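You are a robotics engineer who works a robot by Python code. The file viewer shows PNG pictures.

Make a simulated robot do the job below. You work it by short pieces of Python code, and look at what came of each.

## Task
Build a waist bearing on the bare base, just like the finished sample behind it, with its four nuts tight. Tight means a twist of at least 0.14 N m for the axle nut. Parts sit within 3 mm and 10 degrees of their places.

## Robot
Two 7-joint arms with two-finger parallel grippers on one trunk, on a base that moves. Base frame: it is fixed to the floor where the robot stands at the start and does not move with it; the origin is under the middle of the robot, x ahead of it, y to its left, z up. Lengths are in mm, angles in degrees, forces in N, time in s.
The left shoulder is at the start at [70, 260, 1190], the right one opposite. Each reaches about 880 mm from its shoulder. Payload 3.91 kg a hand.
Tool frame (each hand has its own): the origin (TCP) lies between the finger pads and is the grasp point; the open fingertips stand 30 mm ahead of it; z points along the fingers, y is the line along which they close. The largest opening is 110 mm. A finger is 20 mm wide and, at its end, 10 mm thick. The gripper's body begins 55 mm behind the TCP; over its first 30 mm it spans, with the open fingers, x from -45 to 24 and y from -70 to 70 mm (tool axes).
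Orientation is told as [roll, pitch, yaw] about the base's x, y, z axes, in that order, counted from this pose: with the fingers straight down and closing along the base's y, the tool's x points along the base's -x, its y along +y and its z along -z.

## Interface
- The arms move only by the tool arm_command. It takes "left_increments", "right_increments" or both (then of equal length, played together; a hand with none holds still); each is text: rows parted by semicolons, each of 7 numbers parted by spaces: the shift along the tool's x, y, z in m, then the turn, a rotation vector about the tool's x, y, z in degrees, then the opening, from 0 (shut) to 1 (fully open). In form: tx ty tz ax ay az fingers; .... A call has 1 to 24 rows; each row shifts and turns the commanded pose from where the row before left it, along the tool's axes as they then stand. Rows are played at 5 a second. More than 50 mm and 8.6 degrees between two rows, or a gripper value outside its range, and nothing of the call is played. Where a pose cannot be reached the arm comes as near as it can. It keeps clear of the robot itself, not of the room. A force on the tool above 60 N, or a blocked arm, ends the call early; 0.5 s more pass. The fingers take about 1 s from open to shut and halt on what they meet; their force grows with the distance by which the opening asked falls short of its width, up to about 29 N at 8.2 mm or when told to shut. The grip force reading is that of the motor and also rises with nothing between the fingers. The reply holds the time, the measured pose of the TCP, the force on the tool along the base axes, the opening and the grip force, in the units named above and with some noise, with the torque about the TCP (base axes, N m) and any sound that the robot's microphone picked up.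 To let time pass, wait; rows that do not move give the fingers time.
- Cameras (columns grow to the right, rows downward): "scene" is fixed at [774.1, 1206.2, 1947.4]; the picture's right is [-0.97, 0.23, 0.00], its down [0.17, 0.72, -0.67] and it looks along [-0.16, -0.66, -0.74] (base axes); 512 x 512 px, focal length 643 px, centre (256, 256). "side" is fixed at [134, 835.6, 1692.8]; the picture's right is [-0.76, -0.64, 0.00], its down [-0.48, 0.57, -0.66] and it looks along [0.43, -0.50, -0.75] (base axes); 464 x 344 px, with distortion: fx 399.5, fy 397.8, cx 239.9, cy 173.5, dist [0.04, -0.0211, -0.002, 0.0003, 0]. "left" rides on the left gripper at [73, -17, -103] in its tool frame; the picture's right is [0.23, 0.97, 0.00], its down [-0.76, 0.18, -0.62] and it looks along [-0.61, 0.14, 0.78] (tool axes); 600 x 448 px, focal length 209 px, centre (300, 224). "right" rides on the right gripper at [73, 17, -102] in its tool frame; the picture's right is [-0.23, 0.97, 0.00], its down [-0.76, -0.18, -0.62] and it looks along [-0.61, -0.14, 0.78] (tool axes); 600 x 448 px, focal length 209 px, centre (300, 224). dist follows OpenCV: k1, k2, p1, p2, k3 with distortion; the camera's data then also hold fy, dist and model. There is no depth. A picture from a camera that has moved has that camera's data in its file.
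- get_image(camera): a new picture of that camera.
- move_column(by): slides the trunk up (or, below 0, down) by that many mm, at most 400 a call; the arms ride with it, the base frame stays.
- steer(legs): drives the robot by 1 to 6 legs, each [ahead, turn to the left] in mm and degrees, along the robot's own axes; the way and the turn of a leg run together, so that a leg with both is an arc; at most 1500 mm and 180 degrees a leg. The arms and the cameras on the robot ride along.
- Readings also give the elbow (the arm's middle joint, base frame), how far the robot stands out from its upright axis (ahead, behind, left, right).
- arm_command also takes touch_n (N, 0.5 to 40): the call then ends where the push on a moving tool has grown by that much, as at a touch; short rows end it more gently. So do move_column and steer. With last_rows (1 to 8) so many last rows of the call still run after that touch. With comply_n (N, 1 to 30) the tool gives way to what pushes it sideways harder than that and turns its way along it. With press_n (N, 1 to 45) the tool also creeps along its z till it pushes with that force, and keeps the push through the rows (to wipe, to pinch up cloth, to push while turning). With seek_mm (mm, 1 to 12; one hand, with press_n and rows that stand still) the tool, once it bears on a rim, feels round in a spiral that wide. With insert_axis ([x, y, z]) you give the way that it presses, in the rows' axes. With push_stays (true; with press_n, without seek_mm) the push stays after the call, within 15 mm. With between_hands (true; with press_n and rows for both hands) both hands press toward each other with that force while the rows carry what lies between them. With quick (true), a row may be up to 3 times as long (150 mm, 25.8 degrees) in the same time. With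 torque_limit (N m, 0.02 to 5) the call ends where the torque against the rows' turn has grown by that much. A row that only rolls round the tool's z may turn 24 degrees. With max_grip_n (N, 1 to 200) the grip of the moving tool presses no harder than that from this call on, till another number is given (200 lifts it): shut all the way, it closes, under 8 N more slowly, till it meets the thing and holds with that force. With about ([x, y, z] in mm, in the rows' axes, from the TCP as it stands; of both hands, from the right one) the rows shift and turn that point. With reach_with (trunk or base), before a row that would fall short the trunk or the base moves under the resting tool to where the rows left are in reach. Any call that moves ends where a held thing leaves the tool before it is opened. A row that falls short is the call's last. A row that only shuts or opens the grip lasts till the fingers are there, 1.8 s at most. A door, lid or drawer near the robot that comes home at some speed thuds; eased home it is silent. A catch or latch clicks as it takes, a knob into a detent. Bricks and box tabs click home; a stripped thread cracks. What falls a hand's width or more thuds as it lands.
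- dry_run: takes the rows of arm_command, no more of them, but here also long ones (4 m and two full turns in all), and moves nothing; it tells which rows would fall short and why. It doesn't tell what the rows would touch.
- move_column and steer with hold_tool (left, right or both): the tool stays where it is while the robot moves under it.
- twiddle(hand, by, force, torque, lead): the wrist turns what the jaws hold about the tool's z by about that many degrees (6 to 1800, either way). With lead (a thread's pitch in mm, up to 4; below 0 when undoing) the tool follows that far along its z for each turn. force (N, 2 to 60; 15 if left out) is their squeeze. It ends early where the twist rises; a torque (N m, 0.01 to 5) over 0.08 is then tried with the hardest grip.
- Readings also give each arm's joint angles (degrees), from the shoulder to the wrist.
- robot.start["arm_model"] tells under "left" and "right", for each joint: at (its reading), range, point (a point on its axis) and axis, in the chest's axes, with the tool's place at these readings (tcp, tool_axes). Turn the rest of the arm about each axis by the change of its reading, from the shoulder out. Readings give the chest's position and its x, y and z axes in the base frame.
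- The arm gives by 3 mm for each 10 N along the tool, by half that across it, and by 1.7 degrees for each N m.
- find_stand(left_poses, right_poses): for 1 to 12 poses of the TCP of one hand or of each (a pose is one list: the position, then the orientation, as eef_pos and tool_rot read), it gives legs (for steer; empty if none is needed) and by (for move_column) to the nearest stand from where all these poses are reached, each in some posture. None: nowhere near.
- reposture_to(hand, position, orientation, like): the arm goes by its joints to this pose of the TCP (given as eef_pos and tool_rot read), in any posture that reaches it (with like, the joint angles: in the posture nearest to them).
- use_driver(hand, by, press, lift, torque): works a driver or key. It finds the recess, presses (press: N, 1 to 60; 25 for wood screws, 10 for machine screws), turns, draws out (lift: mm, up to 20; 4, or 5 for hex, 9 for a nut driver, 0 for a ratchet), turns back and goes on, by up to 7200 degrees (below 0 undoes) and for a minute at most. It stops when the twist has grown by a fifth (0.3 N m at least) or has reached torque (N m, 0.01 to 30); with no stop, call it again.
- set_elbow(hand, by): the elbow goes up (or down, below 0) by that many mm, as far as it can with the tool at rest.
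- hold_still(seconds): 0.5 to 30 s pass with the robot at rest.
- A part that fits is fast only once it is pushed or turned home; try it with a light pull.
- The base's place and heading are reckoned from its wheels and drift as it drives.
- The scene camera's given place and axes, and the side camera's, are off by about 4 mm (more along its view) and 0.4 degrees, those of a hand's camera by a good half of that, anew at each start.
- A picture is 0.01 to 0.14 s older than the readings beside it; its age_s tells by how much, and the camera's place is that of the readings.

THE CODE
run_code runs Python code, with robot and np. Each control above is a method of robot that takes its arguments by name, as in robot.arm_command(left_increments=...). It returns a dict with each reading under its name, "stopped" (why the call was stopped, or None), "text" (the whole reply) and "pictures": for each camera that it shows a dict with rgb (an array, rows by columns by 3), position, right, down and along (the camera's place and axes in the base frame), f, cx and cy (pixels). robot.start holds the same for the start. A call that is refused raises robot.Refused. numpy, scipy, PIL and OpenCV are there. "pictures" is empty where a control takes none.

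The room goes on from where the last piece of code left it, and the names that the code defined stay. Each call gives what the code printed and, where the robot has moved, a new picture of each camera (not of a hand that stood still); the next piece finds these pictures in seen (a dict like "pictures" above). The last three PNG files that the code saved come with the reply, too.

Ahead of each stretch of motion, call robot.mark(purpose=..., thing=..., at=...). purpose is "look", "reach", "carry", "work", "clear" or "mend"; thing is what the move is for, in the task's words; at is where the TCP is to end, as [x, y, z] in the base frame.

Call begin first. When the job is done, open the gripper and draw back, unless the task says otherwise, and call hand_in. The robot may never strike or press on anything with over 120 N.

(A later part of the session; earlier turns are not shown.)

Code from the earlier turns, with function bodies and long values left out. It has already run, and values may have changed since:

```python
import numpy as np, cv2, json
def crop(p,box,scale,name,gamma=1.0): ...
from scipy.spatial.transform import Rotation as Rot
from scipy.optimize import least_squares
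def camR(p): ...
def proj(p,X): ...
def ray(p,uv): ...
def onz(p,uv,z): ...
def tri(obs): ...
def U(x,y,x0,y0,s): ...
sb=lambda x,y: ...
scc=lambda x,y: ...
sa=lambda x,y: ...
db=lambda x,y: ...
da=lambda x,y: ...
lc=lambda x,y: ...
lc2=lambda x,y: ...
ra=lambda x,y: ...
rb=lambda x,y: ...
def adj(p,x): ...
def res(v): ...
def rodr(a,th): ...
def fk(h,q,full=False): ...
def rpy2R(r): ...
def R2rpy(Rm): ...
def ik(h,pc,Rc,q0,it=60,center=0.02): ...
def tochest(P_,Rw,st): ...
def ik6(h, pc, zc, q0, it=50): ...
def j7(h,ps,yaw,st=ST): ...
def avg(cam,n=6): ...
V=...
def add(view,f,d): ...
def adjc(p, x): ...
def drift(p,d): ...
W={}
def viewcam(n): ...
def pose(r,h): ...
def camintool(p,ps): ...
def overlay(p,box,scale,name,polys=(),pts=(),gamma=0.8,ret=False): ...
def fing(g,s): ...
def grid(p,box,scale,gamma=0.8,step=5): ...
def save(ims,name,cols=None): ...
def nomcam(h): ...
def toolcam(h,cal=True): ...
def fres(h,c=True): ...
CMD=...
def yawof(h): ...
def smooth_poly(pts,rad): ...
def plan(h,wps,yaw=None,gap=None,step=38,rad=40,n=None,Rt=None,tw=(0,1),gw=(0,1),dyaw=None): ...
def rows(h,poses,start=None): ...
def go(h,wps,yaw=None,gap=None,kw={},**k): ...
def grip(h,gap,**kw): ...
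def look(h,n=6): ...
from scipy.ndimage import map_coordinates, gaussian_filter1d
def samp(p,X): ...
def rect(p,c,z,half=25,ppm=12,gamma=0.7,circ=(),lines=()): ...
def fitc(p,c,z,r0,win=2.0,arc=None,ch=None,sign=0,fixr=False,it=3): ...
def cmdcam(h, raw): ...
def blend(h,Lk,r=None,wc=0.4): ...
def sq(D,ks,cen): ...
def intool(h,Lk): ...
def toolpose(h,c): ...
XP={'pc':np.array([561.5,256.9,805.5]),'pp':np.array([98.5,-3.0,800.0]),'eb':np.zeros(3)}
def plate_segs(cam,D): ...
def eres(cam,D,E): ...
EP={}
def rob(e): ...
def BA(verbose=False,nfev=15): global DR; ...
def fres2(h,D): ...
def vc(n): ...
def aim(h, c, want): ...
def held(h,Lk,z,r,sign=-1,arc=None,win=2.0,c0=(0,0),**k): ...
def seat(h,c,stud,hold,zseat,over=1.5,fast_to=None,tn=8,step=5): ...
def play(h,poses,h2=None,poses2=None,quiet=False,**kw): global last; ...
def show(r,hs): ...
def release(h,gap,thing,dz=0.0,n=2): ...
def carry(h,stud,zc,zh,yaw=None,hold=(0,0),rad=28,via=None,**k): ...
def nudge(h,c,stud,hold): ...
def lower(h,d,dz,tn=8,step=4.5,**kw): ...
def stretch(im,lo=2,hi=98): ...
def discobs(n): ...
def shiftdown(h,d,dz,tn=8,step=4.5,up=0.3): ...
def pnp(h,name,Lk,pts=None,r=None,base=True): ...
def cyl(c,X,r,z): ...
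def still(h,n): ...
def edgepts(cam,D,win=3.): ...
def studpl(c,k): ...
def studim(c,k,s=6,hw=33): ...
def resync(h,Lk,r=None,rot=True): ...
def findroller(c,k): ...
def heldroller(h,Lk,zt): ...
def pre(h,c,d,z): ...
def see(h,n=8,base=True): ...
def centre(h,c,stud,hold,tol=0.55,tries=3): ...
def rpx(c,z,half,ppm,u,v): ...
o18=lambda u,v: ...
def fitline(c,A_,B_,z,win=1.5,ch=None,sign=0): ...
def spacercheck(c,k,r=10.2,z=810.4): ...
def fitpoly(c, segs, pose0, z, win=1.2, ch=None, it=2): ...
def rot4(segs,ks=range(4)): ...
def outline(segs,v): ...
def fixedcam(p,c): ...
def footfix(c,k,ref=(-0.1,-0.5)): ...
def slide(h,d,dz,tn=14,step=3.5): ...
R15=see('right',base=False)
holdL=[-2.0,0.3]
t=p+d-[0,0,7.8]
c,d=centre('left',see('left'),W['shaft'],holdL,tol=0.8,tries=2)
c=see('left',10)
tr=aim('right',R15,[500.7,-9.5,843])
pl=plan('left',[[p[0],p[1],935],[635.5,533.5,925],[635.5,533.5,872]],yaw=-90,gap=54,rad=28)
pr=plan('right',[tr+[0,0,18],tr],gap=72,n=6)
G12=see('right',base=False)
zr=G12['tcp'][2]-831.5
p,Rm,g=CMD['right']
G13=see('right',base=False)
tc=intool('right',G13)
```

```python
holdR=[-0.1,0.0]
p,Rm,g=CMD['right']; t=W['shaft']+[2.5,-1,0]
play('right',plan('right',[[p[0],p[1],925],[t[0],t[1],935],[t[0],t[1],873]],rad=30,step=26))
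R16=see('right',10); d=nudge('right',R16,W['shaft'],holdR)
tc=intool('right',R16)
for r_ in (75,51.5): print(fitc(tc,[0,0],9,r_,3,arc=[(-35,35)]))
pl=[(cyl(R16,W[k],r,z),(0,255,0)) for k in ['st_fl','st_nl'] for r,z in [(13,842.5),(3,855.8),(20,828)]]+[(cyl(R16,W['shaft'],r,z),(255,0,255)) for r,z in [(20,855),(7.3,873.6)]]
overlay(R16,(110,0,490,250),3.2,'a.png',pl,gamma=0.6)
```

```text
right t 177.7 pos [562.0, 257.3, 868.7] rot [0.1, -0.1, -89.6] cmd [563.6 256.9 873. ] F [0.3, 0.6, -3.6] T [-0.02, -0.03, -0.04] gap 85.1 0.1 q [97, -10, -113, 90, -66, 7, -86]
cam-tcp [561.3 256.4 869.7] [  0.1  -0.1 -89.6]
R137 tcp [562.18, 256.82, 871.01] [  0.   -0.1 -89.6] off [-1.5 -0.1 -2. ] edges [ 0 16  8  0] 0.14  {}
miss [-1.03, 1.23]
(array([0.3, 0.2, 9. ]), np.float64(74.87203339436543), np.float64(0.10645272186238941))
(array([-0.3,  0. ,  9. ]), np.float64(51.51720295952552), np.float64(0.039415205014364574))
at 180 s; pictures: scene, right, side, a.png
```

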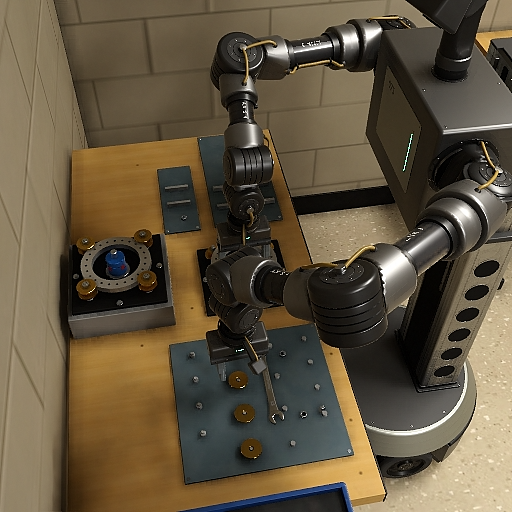

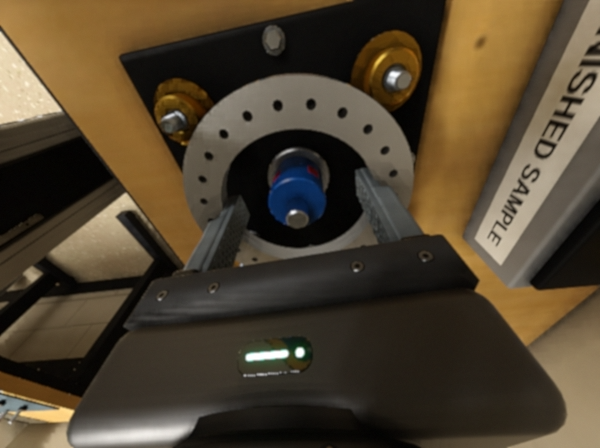

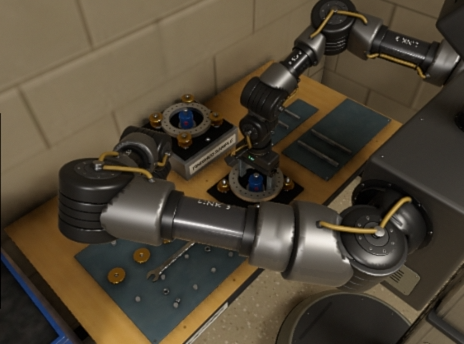

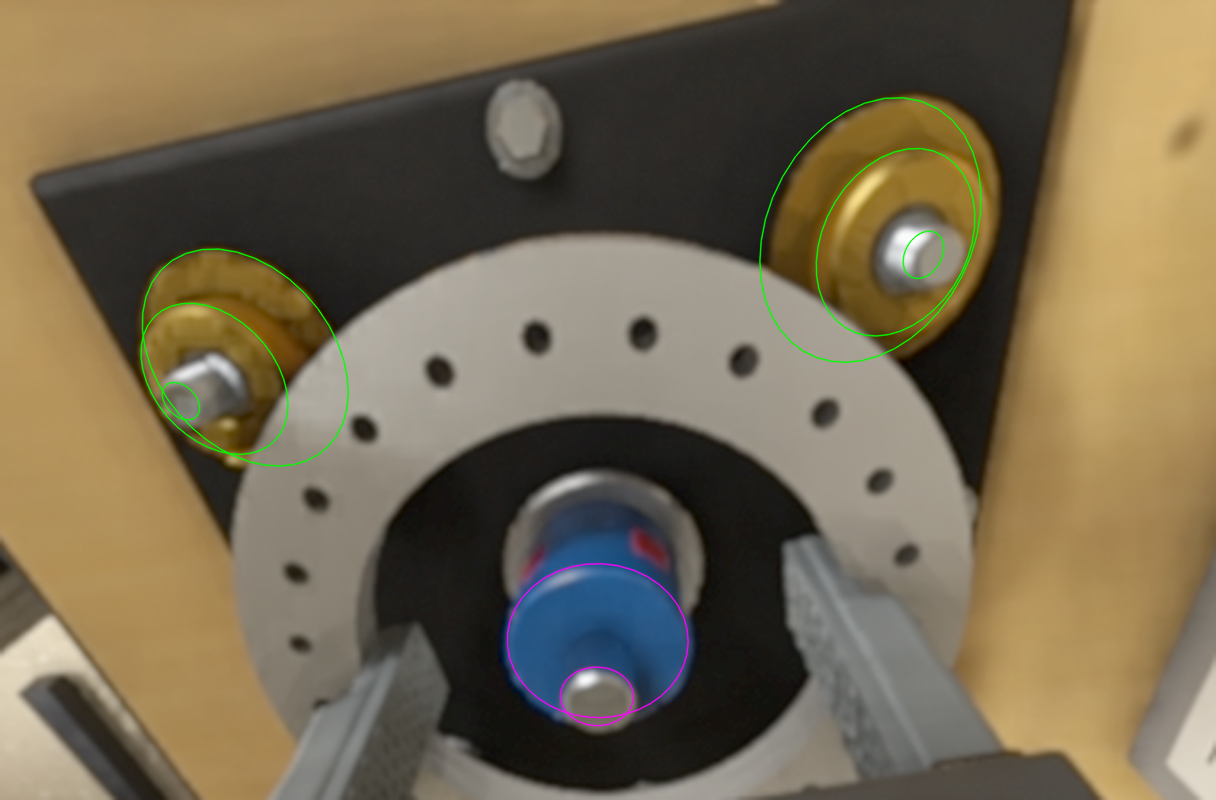

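```python
def _edgepts(cam,D,win=4.):
    res=[]; im=cam['f32']
    for i,(A_,B_,n) in enumerate(plate_segs(cam,D)):
        X=A_+(B_-A_)*np.linspace(0,1,32)[:,None]
        X=X[((X-cam['position'])@cam['along'])>25]
        if len(X)<4: continue
        uv=proj(cam,X); t=uv[-1]-uv[0]; t/=np.linalg.norm(t); nn=np.array([-t[1],t[0]])
        if nn@(proj(cam,X[0]+n)[0]-uv[0])<0: nn=-nn
        s=np.arange(-win-3,win+3.01,0.1)
        for u in uv:
            Pq=u+s[:,None]*nn-0.5
            if Pq.min()<1 or Pq[:,0].max()>im.shape[1]-2 or Pq[:,1].max()>im.shape[0]-2: continue
            I=np.stack([map_coordinates(im[:,:,k],[Pq[:,1],Pq[:,0]],order=1) for k in range(3)],1)
            g=gaussian_filter1d(I[:,0],6,order=1); j=30+g[30:-30].argmax()
            o_,i_=I[j+28],I[j-28]
            if not(o_[0]>50 and o_[0]>1.7*o_[2] and o_[0]>1.15*o_[1] and i_.max()<42 and i_[0]-i_[2]<14 and o_[2]>0.22*o_[0]): continue
            half=(I[j+24:j+30,0].mean()+I[j-29:j-23,0].mean())/2; seg=I[j-28:j+28,0]
            k=np.argmax(seg>half)
            if k==0: continue
            ss=s[j-28+k-1]+0.1*(half-seg[k-1])/(seg[k]-seg[k-1]); res.append((i,u+ss*nn,nn))
    return res
for k in ['st_nl','st_nr','st_fl','st_fr']: W[k][2]=855.7
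Lk=look('right',10)
R16=pnp('right','R137',Lk,pts={'st_fl':np.array([404.1,80.0]),'st_nl':np.array([166.3,125.9])})
E=EP['R137']; print([(i,np.round(eres(R16,XP,[e for e in E if e[0]==i]),1)) for i in range(4)])
d=nudge('right',R16,W['shaft'],holdR)
pl=[(cyl(R16,W[k],r,z),(0,255,0)) for k in ['st_fl','st_nl'] for r,z in [(13,842.5),(3,855.8),(20,828)]]+[(cyl(R16,W['shaft'],r,z),(255,0,255)) for r,z in [(20,855),(7.3,873.6)]]
overlay(R16,(110,0,490,250),3.2,'a.png',pl,gamma=0.6)
```

```text
cam-tcp [561.4 256.4 869.7] [  0.1  -0.1 -89.6]
R137 tcp [561.16, 256.97, 869.15] [  0.    0.  -89.6] off [-2.5  0.  -3.8] edges [15 21  9  0] 0.11  {'st_fl': [-1.98, 0.01], 'st_nl': [0.72, 0.07]}
[(0, array([-0.1, -0.4, -0.2, -0.4, -0.2, -0.4, -0.2, -0.1, -0.1, -0.1, -0. , -0. ,  0.2,  0.2,  0.4])), (1, array([-0.5, -0.4, -0.4, -0.4, -0.3, -0.2, -0.1, -0.2, -0. , -0.1, -0.1,  0.1,  0.1,  0. , -0.1,  0.1,  0.1,  0. ,  0. ,  0.1,  0. ])), (2, array([ 0. , -0.1,  0. , -0.1, -0.1, -0.1, -0.2, -0.2, -0.2])), (3, array([], dtype=float64))]
miss [-0.01, 1.08]
at 184 s; pictures: a.png
```

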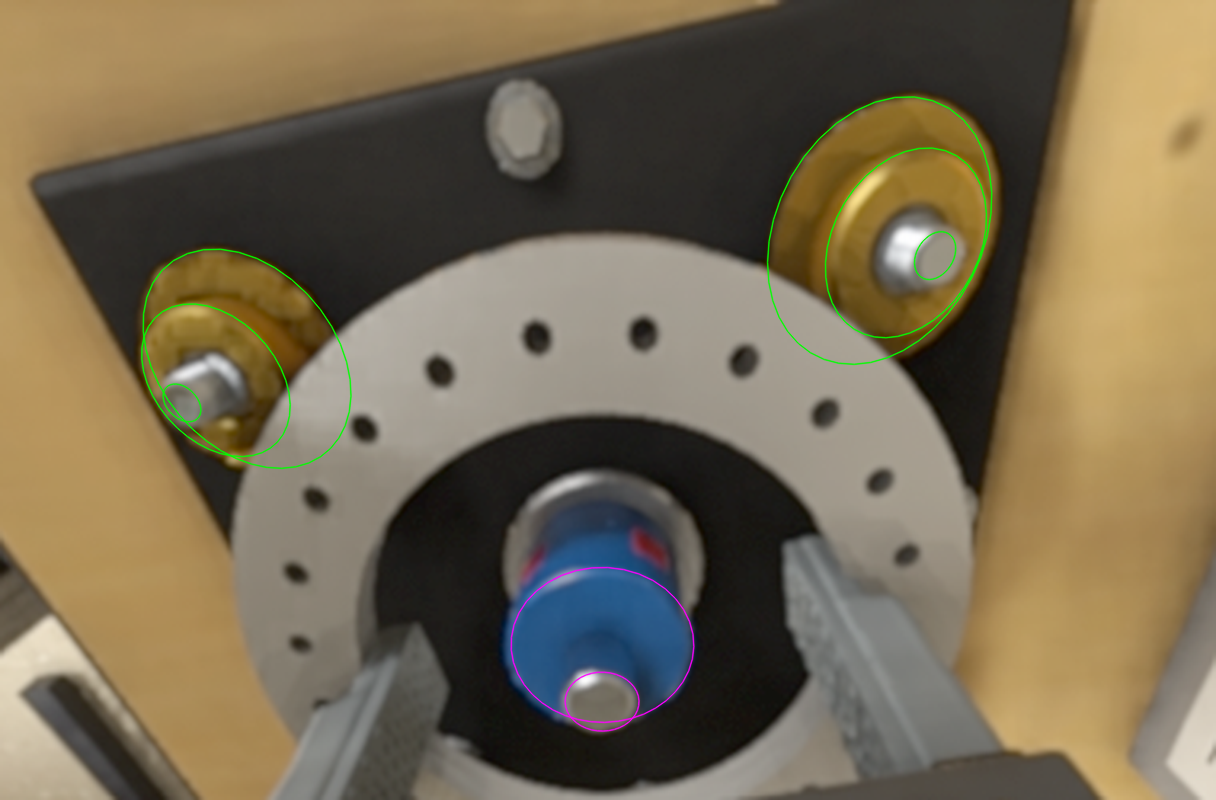

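```python
p,Rm,g=CMD['right']; t=p+[0.1,0.9,0]
play('right',[(t,Rm,g)]+[(t-[0,0,z],Rm,g) for z in (1.5,3,5,7.5,10,13,16,18.5,20)],touch_n=9)
c=see('right',10); print(c['Rt'].T@(W['shaft']-c['tcp'])); tc=intool('right',c)
for r_ in (75,51.5): print(fitc(tc,[0,0],9,r_,3,arc=[(-30,30)]))
```

```text
right t 188.5 pos [561.9, 258.3, 861.6] rot [0.1, 0.4, -89.6] cmd [563.8 257.8 861.6] F [-0.9, 0.6, -3.5] T [0.04, 0.0, -0.02] gap 84.6 0.0 q [96, -9, -114, 89, -65, 7, -86]
["stopped in row 8 (right hand): the force on the tool changed by as much as was asked; the commanded pose now lies on the row's line, as far along as the tool got"]
cam-tcp [561.6 257.2 863.6] [ -0.    0.3 -89.6]
R138 tcp [561.41, 258.34, 862.65] [ -0.1   0.2 -89.6] off [-2.3  0.5  1. ] edges [14 22 10  0] 0.09  {}
[-0.5 -0.2 31.1]
(array([1.6, 0.9, 9. ]), np.float64(73.72343628330252), np.float64(0.0963319195743324))
(array([-2.1, -0.2,  9. ]), np.float64(52.675945591086204), np.float64(0.01543289689175964))
at 191 s; pictures: scene, right, side
```

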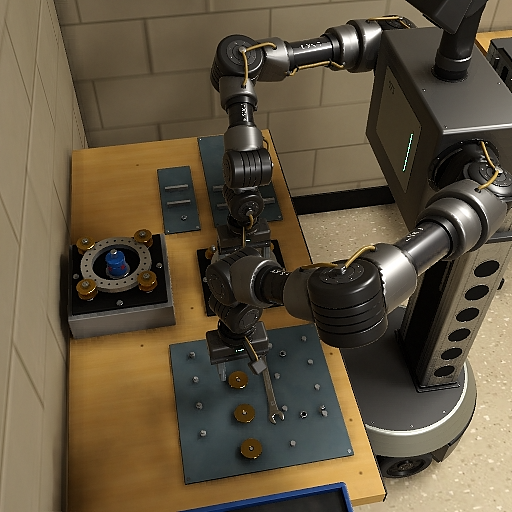

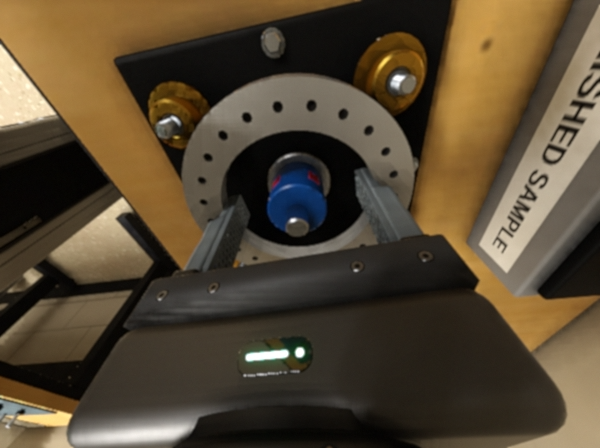

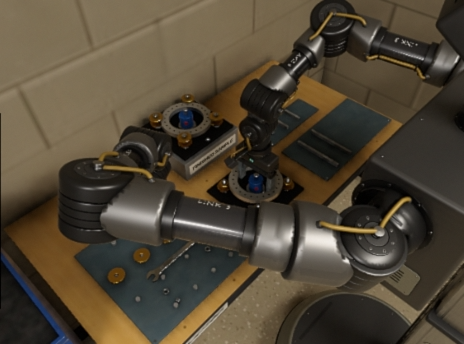

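```python
def holes(cam,guess,z,R=63.6,ph=0,ks=range(-5,6)):
    out={}
    for k in ks:
        a=np.radians(ph+15*k); X=np.array([guess[0]+R*np.cos(a),guess[1]+R*np.sin(a),z])
        try:
            Xc,rr,e=fitc(cam,X,z,2.3,1.8,sign=1); Xc,rr,e=fitc(cam,Xc,z,2.3,1.0,sign=1)
            if 1.6<rr<3 and e<0.15: out[k]=proj(cam,Xc)[0]
        except Exception as ex: pass
    return out
def ringpose(cam,obs,x0,R):
    ks=np.array(list(obs)); uv=np.array([obs[k] for k in ks])
    def f(v):
        a=np.radians(v[5]+15*ks); M=np.stack([R*np.cos(a),R*np.sin(a),0*a],1)
        return (proj(cam,Rot.from_rotvec(np.radians([v[3],v[4],0])).apply(M)+v[:3])-uv).ravel()
    so=least_squares(f,x0,loss='soft_l1',f_scale=0.3); return so.x,np.abs(so.fun).mean(),len(ks)
with np.printoptions(precision=2):
  for n in ['R134','R136','R137','R138']:
    tc=intool('right',V[n][0]); ob=holes(tc,[0,0],9,ph=4); print(n,ringpose(tc,ob,[0,0,9,0,0,4],63.2))
save([grid(c,(130,20,450,290),3.7,0.6,10)],'a.png')
Sc=avg('scene',6); Sd=avg('side',6); sdn=fixedcam(Sd,'side'); u=proj(sdn,[561,258,840])[0].astype(int)
save([overlay(sdn,(u[0]-45,u[1]-35,u[0]+45,u[1]+35),11,None,ret=True)],'b.png')
```

```text
R134 (array([0.12, 0.16, 8.63, 0.15, 0.77, 3.88]), np.float64(0.05887983952764664), 8)
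R136 (array([0.05, 0.14, 8.71, 0.29, 0.61, 3.93]), np.float64(0.14275032265416362), 9)
R137 (array([0.08, 0.1 , 8.63, 0.1 , 0.55, 3.92]), np.float64(0.026872431352542622), 11)
R138 (array([-0.11,  0.1 ,  8.54,  0.08,  2.47,  3.98]), np.float64(0.028170926193933032), 11)
at 196 s; pictures: a.png, b.png
```

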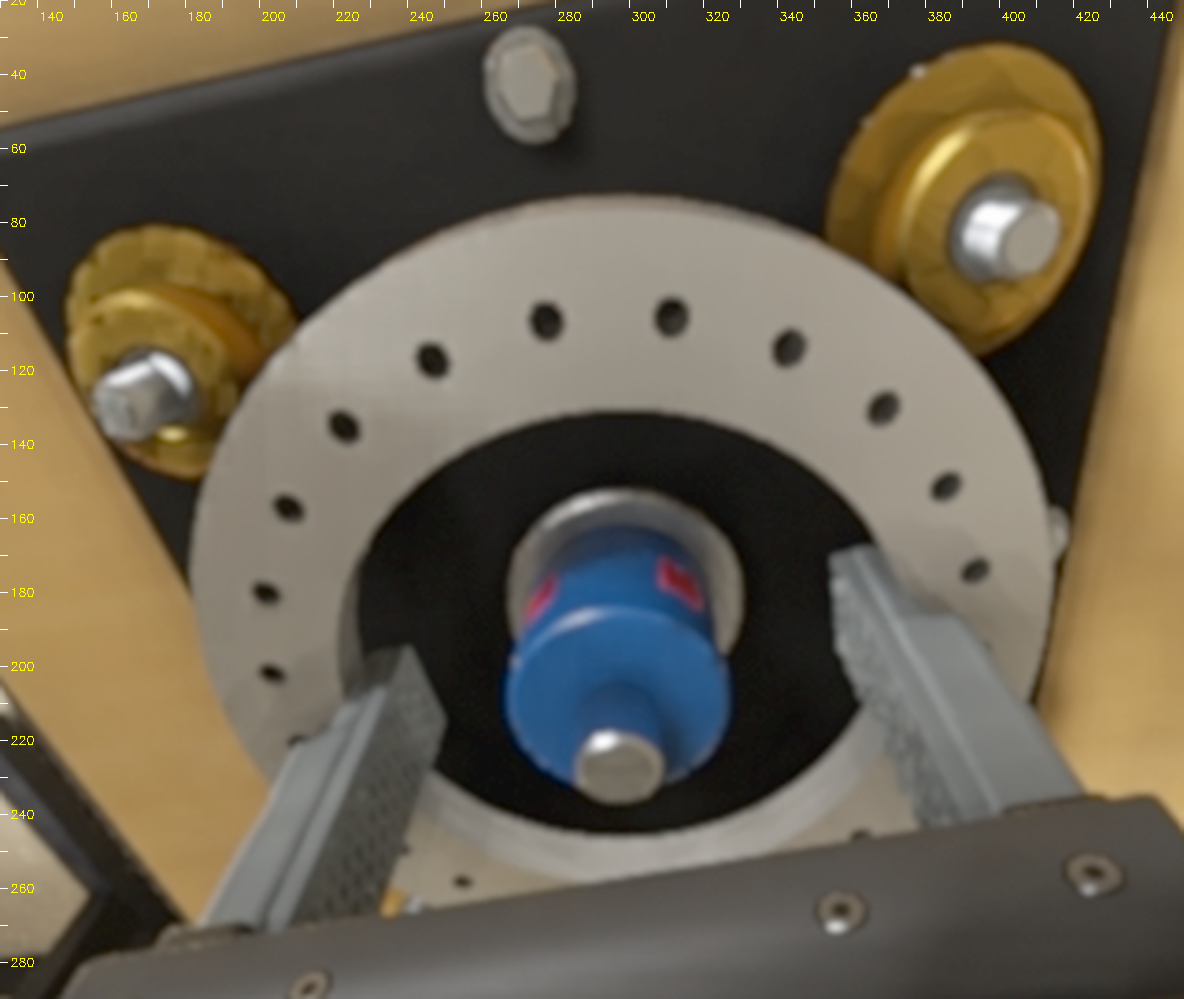

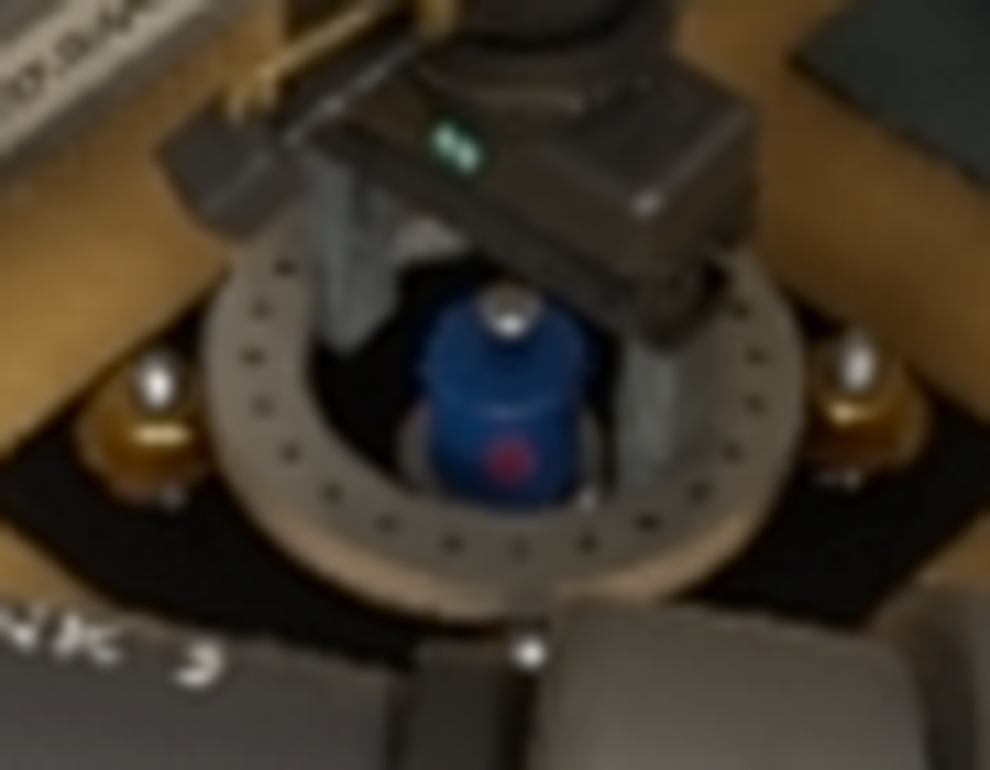

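```python
cand=[('R138','st_fl'),('R138','st_nl'),('R137','st_fl'),('R137','st_nl'),('L133','st_fl'),('L133','st_nl'),('L131','st_fl'),('L131','st_nl'),('L124','st_nl'),('L124','st_nr'),('L124','st_fl'),('L109','st_nr'),('L109','st_fl'),('L106','st_nl'),('L106','st_nr'),('L106','st_fl'),('L17','st_nl'),('L12','st_fr'),('L11','st_fr'),('R102','st_fr'),('R9','st_fr'),('R7','st_nr'),('R116','st_fl'),('L6','st_fl')]
ims=[]
for n,k in cand:
    im=rect(vc(n),W[k],855.7,7,14,0.7,circ=[(W[k],3.2)]); im[14:30]=im[31:47]*0; cv2.putText(im,n+k[2:],(14,26),0,0.45,(255,255,0),1); ims.append(im)
save(ims,'a.png',6)
```

```text
at 196 s; pictures: a.png
```

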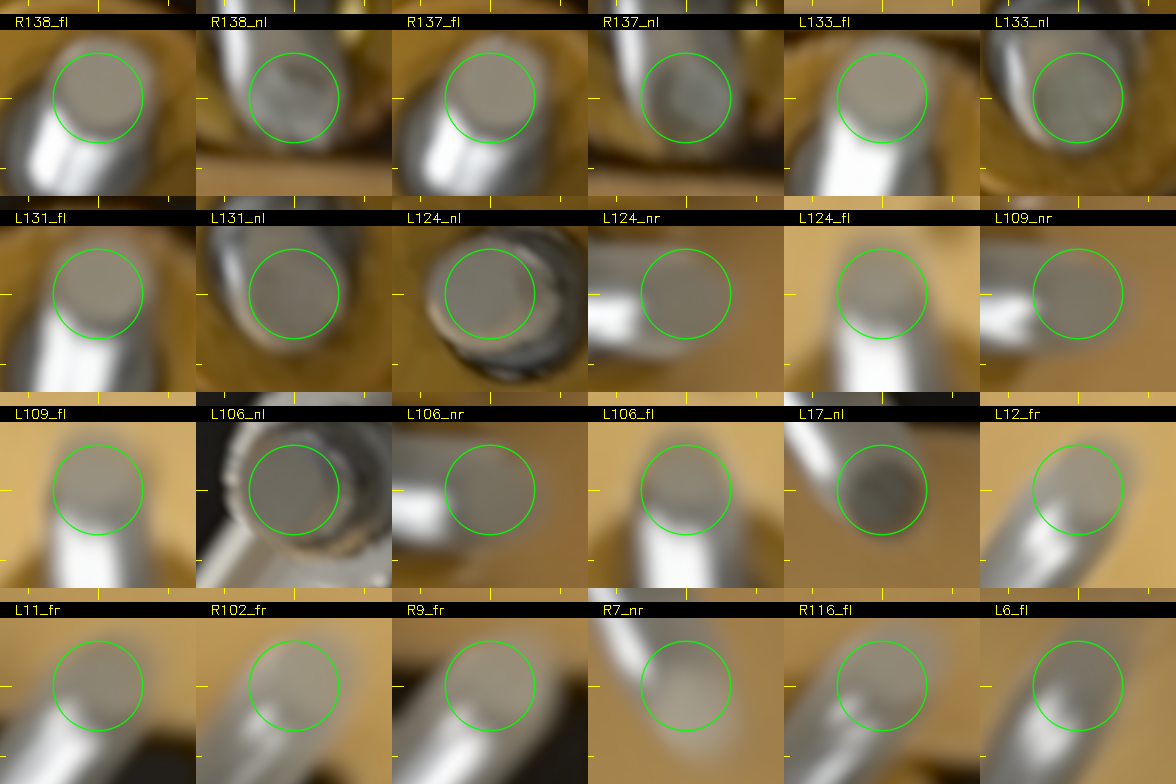

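```python
W['st_nl']+=[-0.1,0.4,0.6]; W['st_fl']+=[0.35,0.0,0.6]; W['st_fr']+=[0.15,-0.55,0.6]; W['st_nr']+=[-0.35,-0.2,0.6]
robot.mark(purpose='mend',thing='ring',at=[561,257.5,852])
p,Rm,g=CMD['right']; R2n=rodr([1,0,0],np.radians(-1.9))@rodr([0,1,0],np.radians(-0.55))@Rm; t=p+[-0.4,-0.7,4]
play('right',[(p+[0,-0.3,3],Rm,g),(t,R2n,g),(t,R2n,g)])
c=see('right',10); tc=intool('right',c); ob=holes(tc,[0,0],9,ph=4); v,e,n=ringpose(tc,ob,[0,0,9,0,0,4],63.2); print(np.round(v,2),e,n)
Rr_=c['Rt']@Rot.from_rotvec(np.radians([v[3],v[4]-0.6,0])).as_matrix(); cb=c['tcp']+c['Rt']@v[:3]+Rr_@[0,0,14]
print('ring bottom centre',np.round(cb,2),'tilt',R2rpy(Rr_))
save([rect(c,W[k],856.3,7,25,0.7,circ=[(W[k],3.2)]) for k in ['st_fl','st_nl']],'a.png')
```

```text
right t 197.0 pos [562.0, 256.7, 867.6] rot [0.7, -2.1, -89.7] cmd [563.4 257.1 865.6] F [-0.2, -0.8, -2.7] T [0.01, -0.02, 0.03] gap 84.7 0.1 q [97, -11, -114, 88, -67, 7, -86]
cam-tcp [561.1 257.8 866.3] [  0.6  -2.  -89.6]
R139 tcp [561.11, 257.05, 867.03] [  0.5  -2.  -89.7] off [-2.2 -0.1  1.4] edges [14 18 10  0] 0.09  {}
[-0.1  0.1  8.6  0.1  2.5  4. ] 0.02705272103229881 11
ring bottom centre [561.4 256.6 844.5] tilt [  0.5  -0.1 -89.6]
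at 200 s; pictures: scene, right, side, a.png
```

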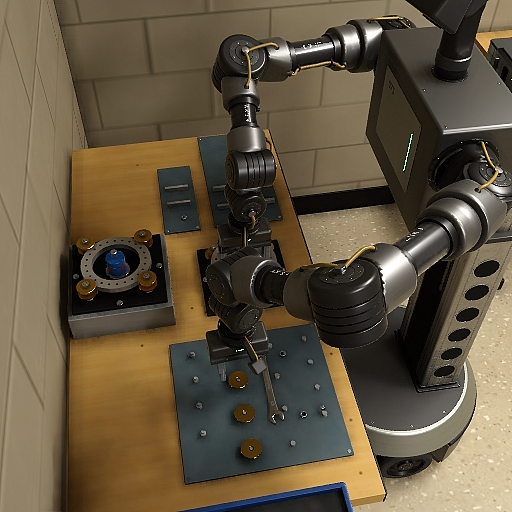

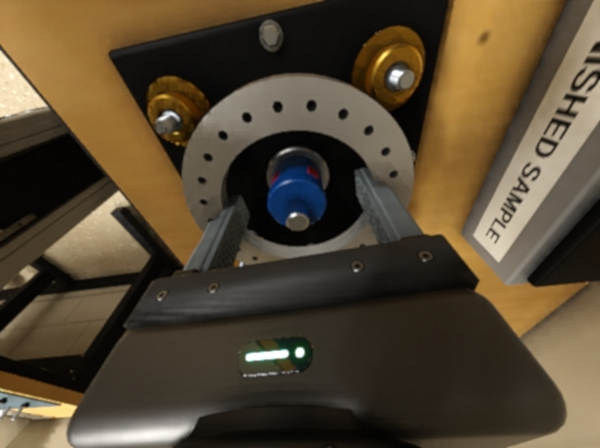

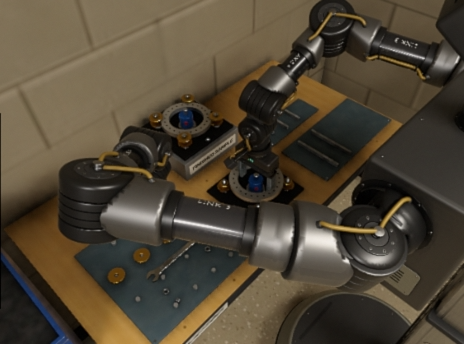

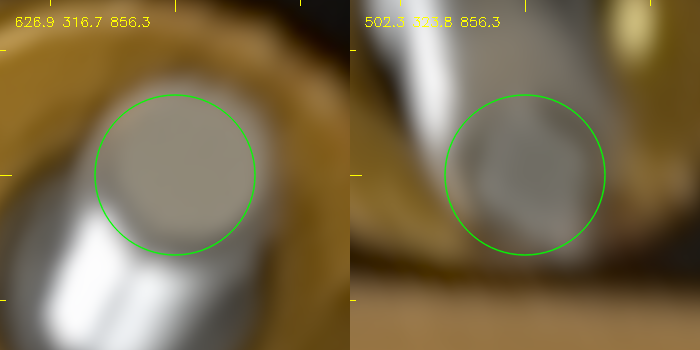

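```python
robot.mark(purpose='carry',thing='ring',at=[561,257.5,851])
p,Rm,g=CMD['right']; R2n=rodr([0,1,0],np.radians(0.45))@Rm; t=p+[0,0.85,0]
play('right',[(t,R2n,g)]+[(t-[0,0,z],R2n,g) for z in (1,2.2,3.5,5,7,9.5,12,14.5,17,18)],touch_n=7)
def ringnow():
    c=see('right',10); tc=intool('right',c); ob=holes(tc,[0,0],9,ph=4); v,e,n=ringpose(tc,ob,[0,0,9,0,0,4],63.2); print(np.round(v,2),e,n)
    Rr_=c['Rt']@Rot.from_rotvec(np.radians([v[3],v[4]-0.6,0])).as_matrix(); cb=c['tcp']+c['Rt']@v[:3]+Rr_@[0,0,14]
    print('ring bottom centre',np.round(cb,2),'normal',np.round(-Rr_[:2,2]*57.3,2)); return c
c=ringnow()
```

```text
right t 202.2 pos [560.8, 257.4, 864.3] rot [-0.4, -2.6, -89.5] cmd [563.4 258.  864.3] F [1.0, 1.7, 1.7] T [-0.19, 0.22, 0.02] gap 84.7 0.1 q [97, -12, -114, 87, -67, 9, -86]
["stopped in row 7 (right hand): the force on the tool changed by as much as was asked; the commanded pose now lies on the row's line, as far along as the tool got"]
cam-tcp [560.2 257.8 863.6] [ -0.2  -2.5 -89.6]
R140 tcp [560.07, 257.89, 864.16] [ -0.3  -2.3 -89.6] off [-3.3 -0.1 -0.1] edges [14 18  9  0] 0.14  {}
[-0.1  0.1  8.6  0.1  2.3  4. ] 0.024500028148720918 11
ring bottom centre [560.1 257.3 841.6] normal [0.3 0.6]
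at 205 s; pictures: scene, side
```

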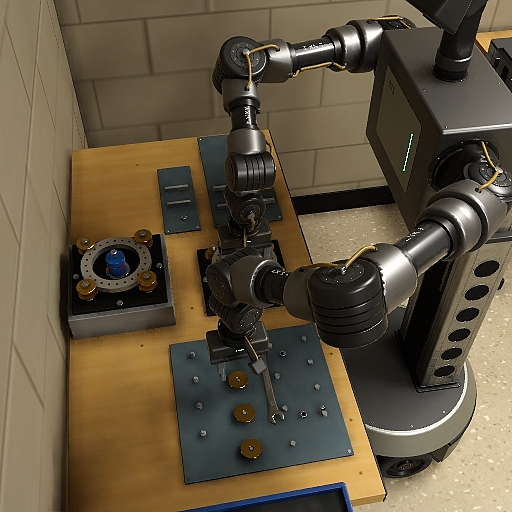

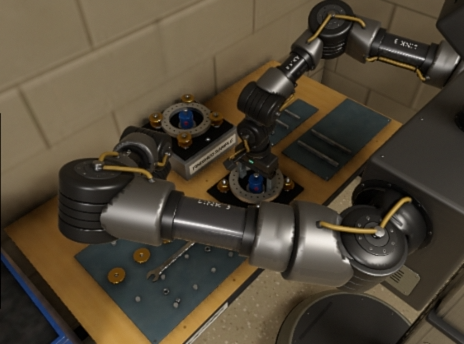

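```python
p,Rm,g=CMD['right']; t=p+[1.0,0.3,0]
play('right',[(t+[0,0,0.8],Rm,g),(t+[0,0,0.3],Rm,g)]+[(t-[0,0,z],Rm,g) for z in (1,2.2,3.8,6,8.5,11,13.5,15)],touch_n=7)
c=ringnow()
```

```text
right t 208.7 pos [562.3, 257.9, 861.2] rot [-0.6, -2.6, -89.5] cmd [564.4 258.3 861.2] F [-0.1, 0.3, -2.1] T [-0.05, -0.01, -0.01] gap 84.7 0.0 q [97, -12, -114, 86, -67, 9, -87]
["stopped in row 7 (right hand): the force on the tool changed by as much as was asked; the commanded pose now lies on the row's line, as far along as the tool got"]
cam-tcp [561.6 258.3 861.4] [ -0.3  -2.3 -89.7]
R141 tcp [561.43, 257.81, 862.0] [ -0.3  -2.3 -89.5] off [-2.9 -0.5  0.8] edges [14 18  9  0] 0.13  {}
[0.  0.1 8.5 0.2 1.2 4. ] 0.02909154913879258 11
ring bottom centre [561.4 257.1 839.5] normal [0.5 1.6]
at 211 s; pictures: scene, side
```

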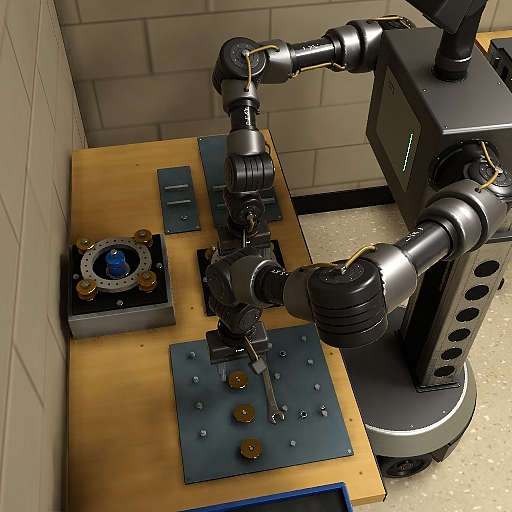

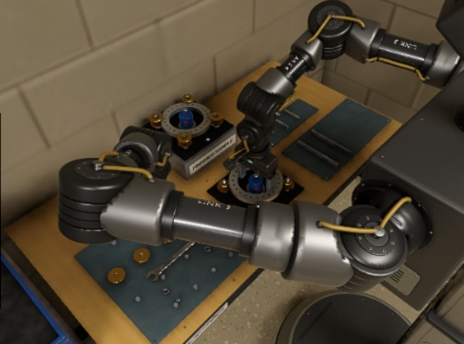

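```python
p,Rm,g=CMD['right']; t=p+[0.0,1.2,0]
def lev(f): return rodr([1,0,0],np.radians(1.5*f))@rodr([0,1,0],np.radians(-0.45*f))@Rm
ps=[(p+[0,0.6,0.6],Rm,g),(t+[0,0,0.4],Rm,g),(t-[0,0,1],Rm,g),(t-[0,0,2.2],lev(0.25),g),(t-[0,0.2,3.6],lev(0.6),g),(t-[0,0.5,5.5],lev(1),g)]+[(t-[0,0.6,z],lev(1),g) for z in (8,10.5,12.5)]
play('right',ps,touch_n=9)
c=ringnow()
```

```text
right t 215.5 pos [560.7, 259.1, 851.2] rot [0.5, -1.0, -89.5] cmd [564.4 258.9 848.7] F [-0.1, -0.5, -0.2] T [-0.15, 0.16, -0.02] gap 84.7 0.2 q [96, -11, -115, 88, -66, 6, -87]
cam-tcp [562.1 257.6 850.5] [  0.4  -1.  -89.6]
R142 tcp [561.11, 258.74, 851.11] [  0.4  -0.9 -89.5] off [-3.2 -0.2  2.4] edges [21 19 11  0] 0.17  {}
[0.  0.1 8.5 0.2 1.2 4. ] 0.024570552209793043 11
ring bottom centre [561.3 258.6 828.6] normal [-0.2  0.3]
at 218 s; pictures: scene, right, side
```

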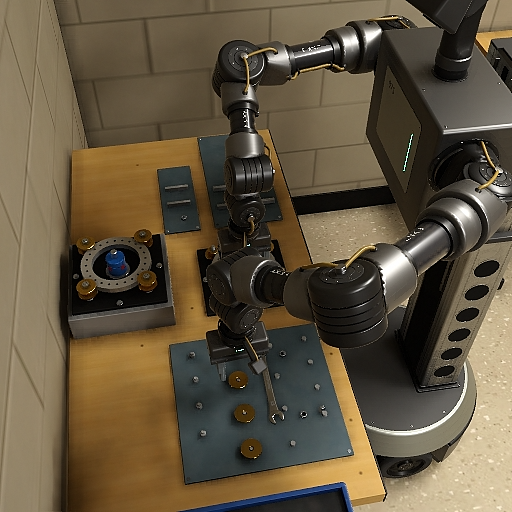

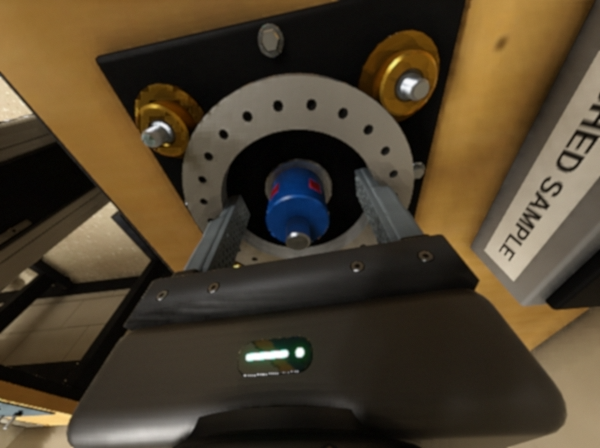

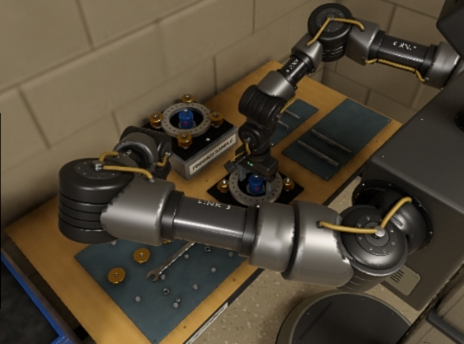

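```python
def hexsegs(af=13.0):
    out=[]
    for k in range(6):
        Rz=rodr([0,0,1],k*np.pi/3)[:2,:2]; out.append((Rz@[af/2,-2.6],Rz@[af/2,2.6]))
    return out
HEX=hexsegs()
def fithex(c,X,z,show=None):
    Xc,rr,e=fitc(c,X,z,3.6,2.5,sign=1); Xc,rr,e=fitc(c,Xc,z,3.6,1.2,sign=1)
    best=None
    for a in range(0,60,10):
        try: v,e2=fitpoly(c,HEX,[Xc[0],Xc[1],a],z,win=1.2,it=3)
        except Exception: continue
        if best is None or e2<best[1]: best=(v,e2)
    v,e2=best; v[2]%=60
    return Xc,rr,v,e2
ims=[]
for n,k in [('R130','nut3'),('R134','nut3'),('L11','nut3'),('L3','nut1'),('G1','nut1'),('L18','nut1'),('L104','nut1'),('L135','nut1'),('L18','nut2'),('L104','nut2'),('L111','nut2'),('L117','nut2')]:
    c=vc(n); Xc,rr,v,e=fithex(c,W[k],813); print(n,k,Xc,round(rr,1),v,round(e,2)); ims.append(rect(c,W[k],813,14,10,0.6,lines=outline(HEX,v)))
save(ims,'a.png',4)
save([rect(vc(n),[489,635],816,17,11,0.6) for n in ['L10','L18','L104','L111','L117','G3']],'b.png',3)
```

```text
R130 nut3 [667.2  37.5 813. ] 3.8 [667.5  37.3  37.5   0.3] 0.07
R134 nut3 [668.1  36.5 813. ] 4.0 [667.4  36.4  37.7   0.3] 0.08
L11 nut3 [666.1  37.3 813. ] 2.8 [666.3  37.5  52.4   0.6] 0.07
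L3 nut1 [532.  489.6 813. ] 3.7 [531.9 489.7  48.6   0.4] 0.06
G1 nut1 [532.1 489.3 813. ] 3.9 [532.  489.6  49.3   0.4] 0.07
L18 nut1 [530.8 488.1 813. ] 3.8 [530.9 488.2  49.    0.4] 0.03
L104 nut1 [531.6 488.6 813. ] 3.9 [531.5 488.7  48.6   0.5] 0.04
L135 nut1 [531.5 489.8 813. ] 3.7 [531.8 489.9  48.6   0.2] 0.09
L18 nut2 [528.  634.7 813. ] 4.0 [528.1 634.6  27.1   0.3] 0.06
L104 nut2 [528.9 635.5 813. ] 4.1 [528.9 635.4  26.4   0.2] 0.07
L111 nut2 [529.3 633.6 813. ] 3.8 [529.  633.9  28.2   0.1] 0.14
L117 nut2 [529.8 634.4 813. ] 3.9 [529.8 634.4  25.6   0.4] 0.07
at 218 s; pictures: a.png, b.png
```

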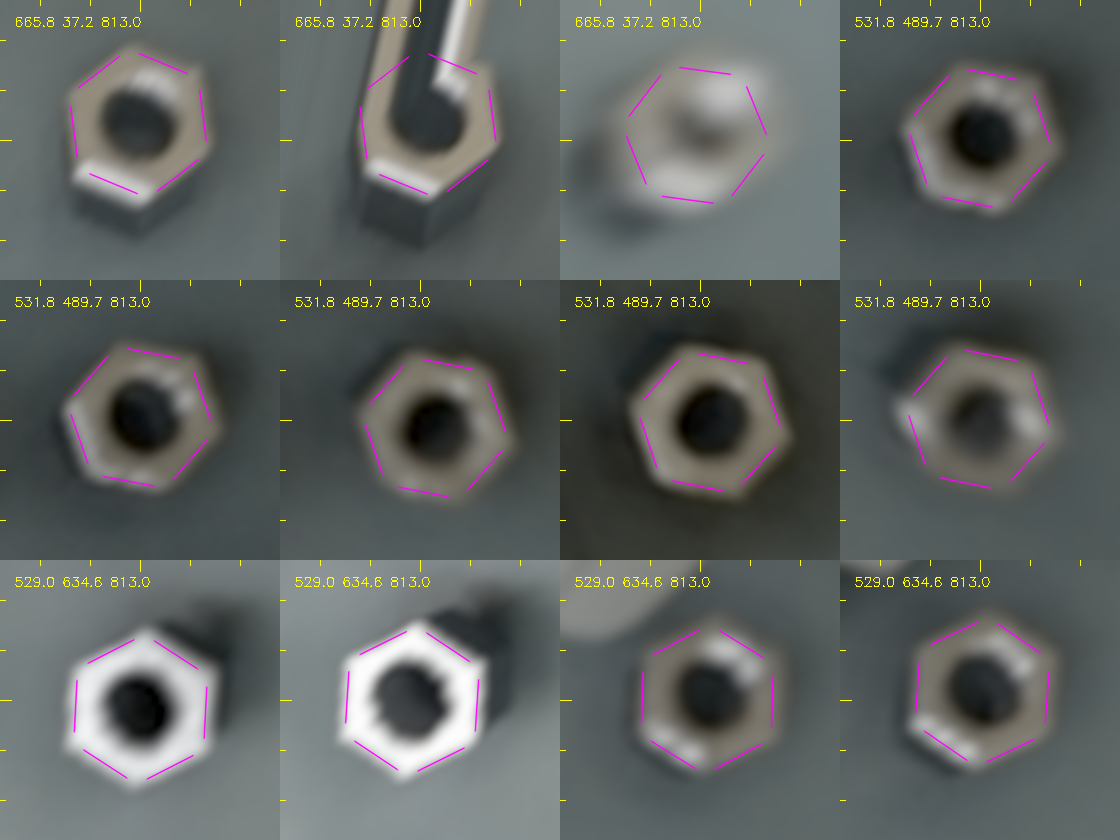

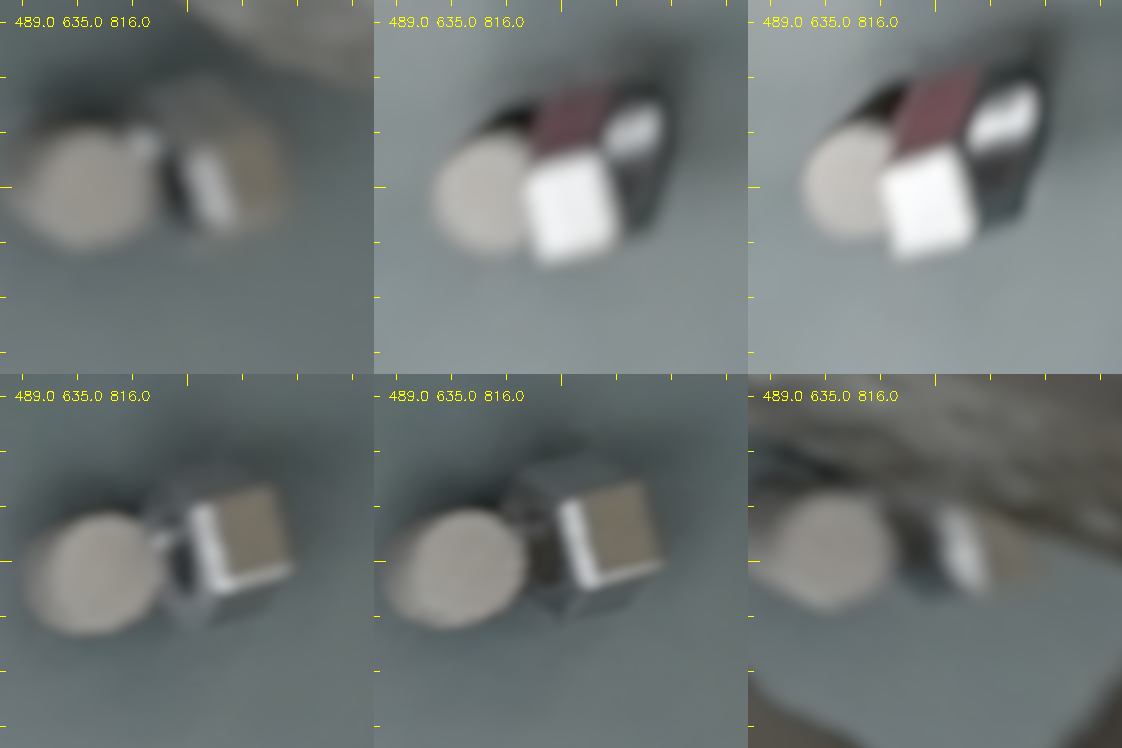

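```python
Lk=look('right'); resync('right',Lk); CMD['right'][0][2]-=1.5
p=release('right',70,'ring',dz=0.8)
L24=see('left',base=False)
def findcap(c,k):
    d=W[k]-c['position']; a=np.degrees(np.arctan2(d[1],d[0]))
    X,rr,e=fitc(c,W[k],821,20,3,ch=[-1,0,1.],arc=[(a-100,a+100)]); print(k,X,round(rr,2),round(e,2)); return X
X=findcap(L24,'up2')
tl=aim('left',L24,[X[0],X[1],844.3])
robot.mark(purpose='reach',thing='cap',at=tl.tolist())
pr=plan('right',[[p[0],p[1],935],[668,38,920],[668,38,868]],yaw=-112.4,gap=30,rad=28,gw=(0.45,0.9),tw=(0.3,1))
pl=plan('left',[tl+[0,0,12],tl],n=5); pl=pl+[(tl,pl[-1][1],0)]
play('left',pl,'right',pr)
G14=see('left',10,base=False)
def heldcap(h,Lk,zt):
    X1,im1=held(h,Lk,zt,20,sign=0,ch=[-1,0,1.],arc=[(125,235)],fixr=True,win=2.5); X2,im2=held(h,Lk,zt,4.4,sign=1,win=2)
    X3,im3=held(h,Lk,zt+4.6,20,sign=0,ch=[-1,0,1.],arc=[(-45,45)],fixr=True,win=2.5); return [im1,im2,im3]
save(heldcap('left',G14,G14['tcp'][2]-821),'a.png')
```

```text
cam-tcp [562.1 257.6 850.5] [  0.4  -1.  -89.6]
cam-tcp [636.6 531.8 871.1] [ -0.1   0.1 -90.1]
L143 tcp [636.22, 532.36, 871.67] [ -0.    0.1 -90.1] off [ 0.7 -1.1 -0.3] edges [0 0 0 0] 0.00  {}
up2 [637.5 532.9 821. ] 19.9 0.1
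left t 225.1 pos [638.8, 533.4, 844.4] rot [-0.4, 0.2, -90.1] cmd [636.7 534.  844.6] F [0.4, 0.3, 0.2] T [-0.02, 0.02, 0.0] gap 39.2 29.0 q [99, 40, -125, 100, -61, 2, 64]
right t 225.1 pos [666.5, 37.0, 867.7] rot [-0.2, 0.4, -112.4] cmd [668.  38. 868.] F [-0.4, -0.1, -0.3] T [-0.01, -0.02, -0.02] gap 29.8 0.1 q [97, 16, -117, 82, -65, 10, -96]
cam-tcp [639.4 533.6 843.5] [ -0.3   0.2 -90.1]
L144 tcp [638.16, 533.71, 844.22] [ -0.2   0.1 -90. ] off [ 1.4 -0.3 -0.4] edges [0 0 0 0] 0.00  {}
in hand [-0.64, 0.23, 23.22] 20 0.05
in hand [-0.02, -0.76, 23.22] 4.57 0.08
in hand [-1.34, 0.27, 27.82] 20 0.07
at 225 s; pictures: scene, right, left, side, a.png
```

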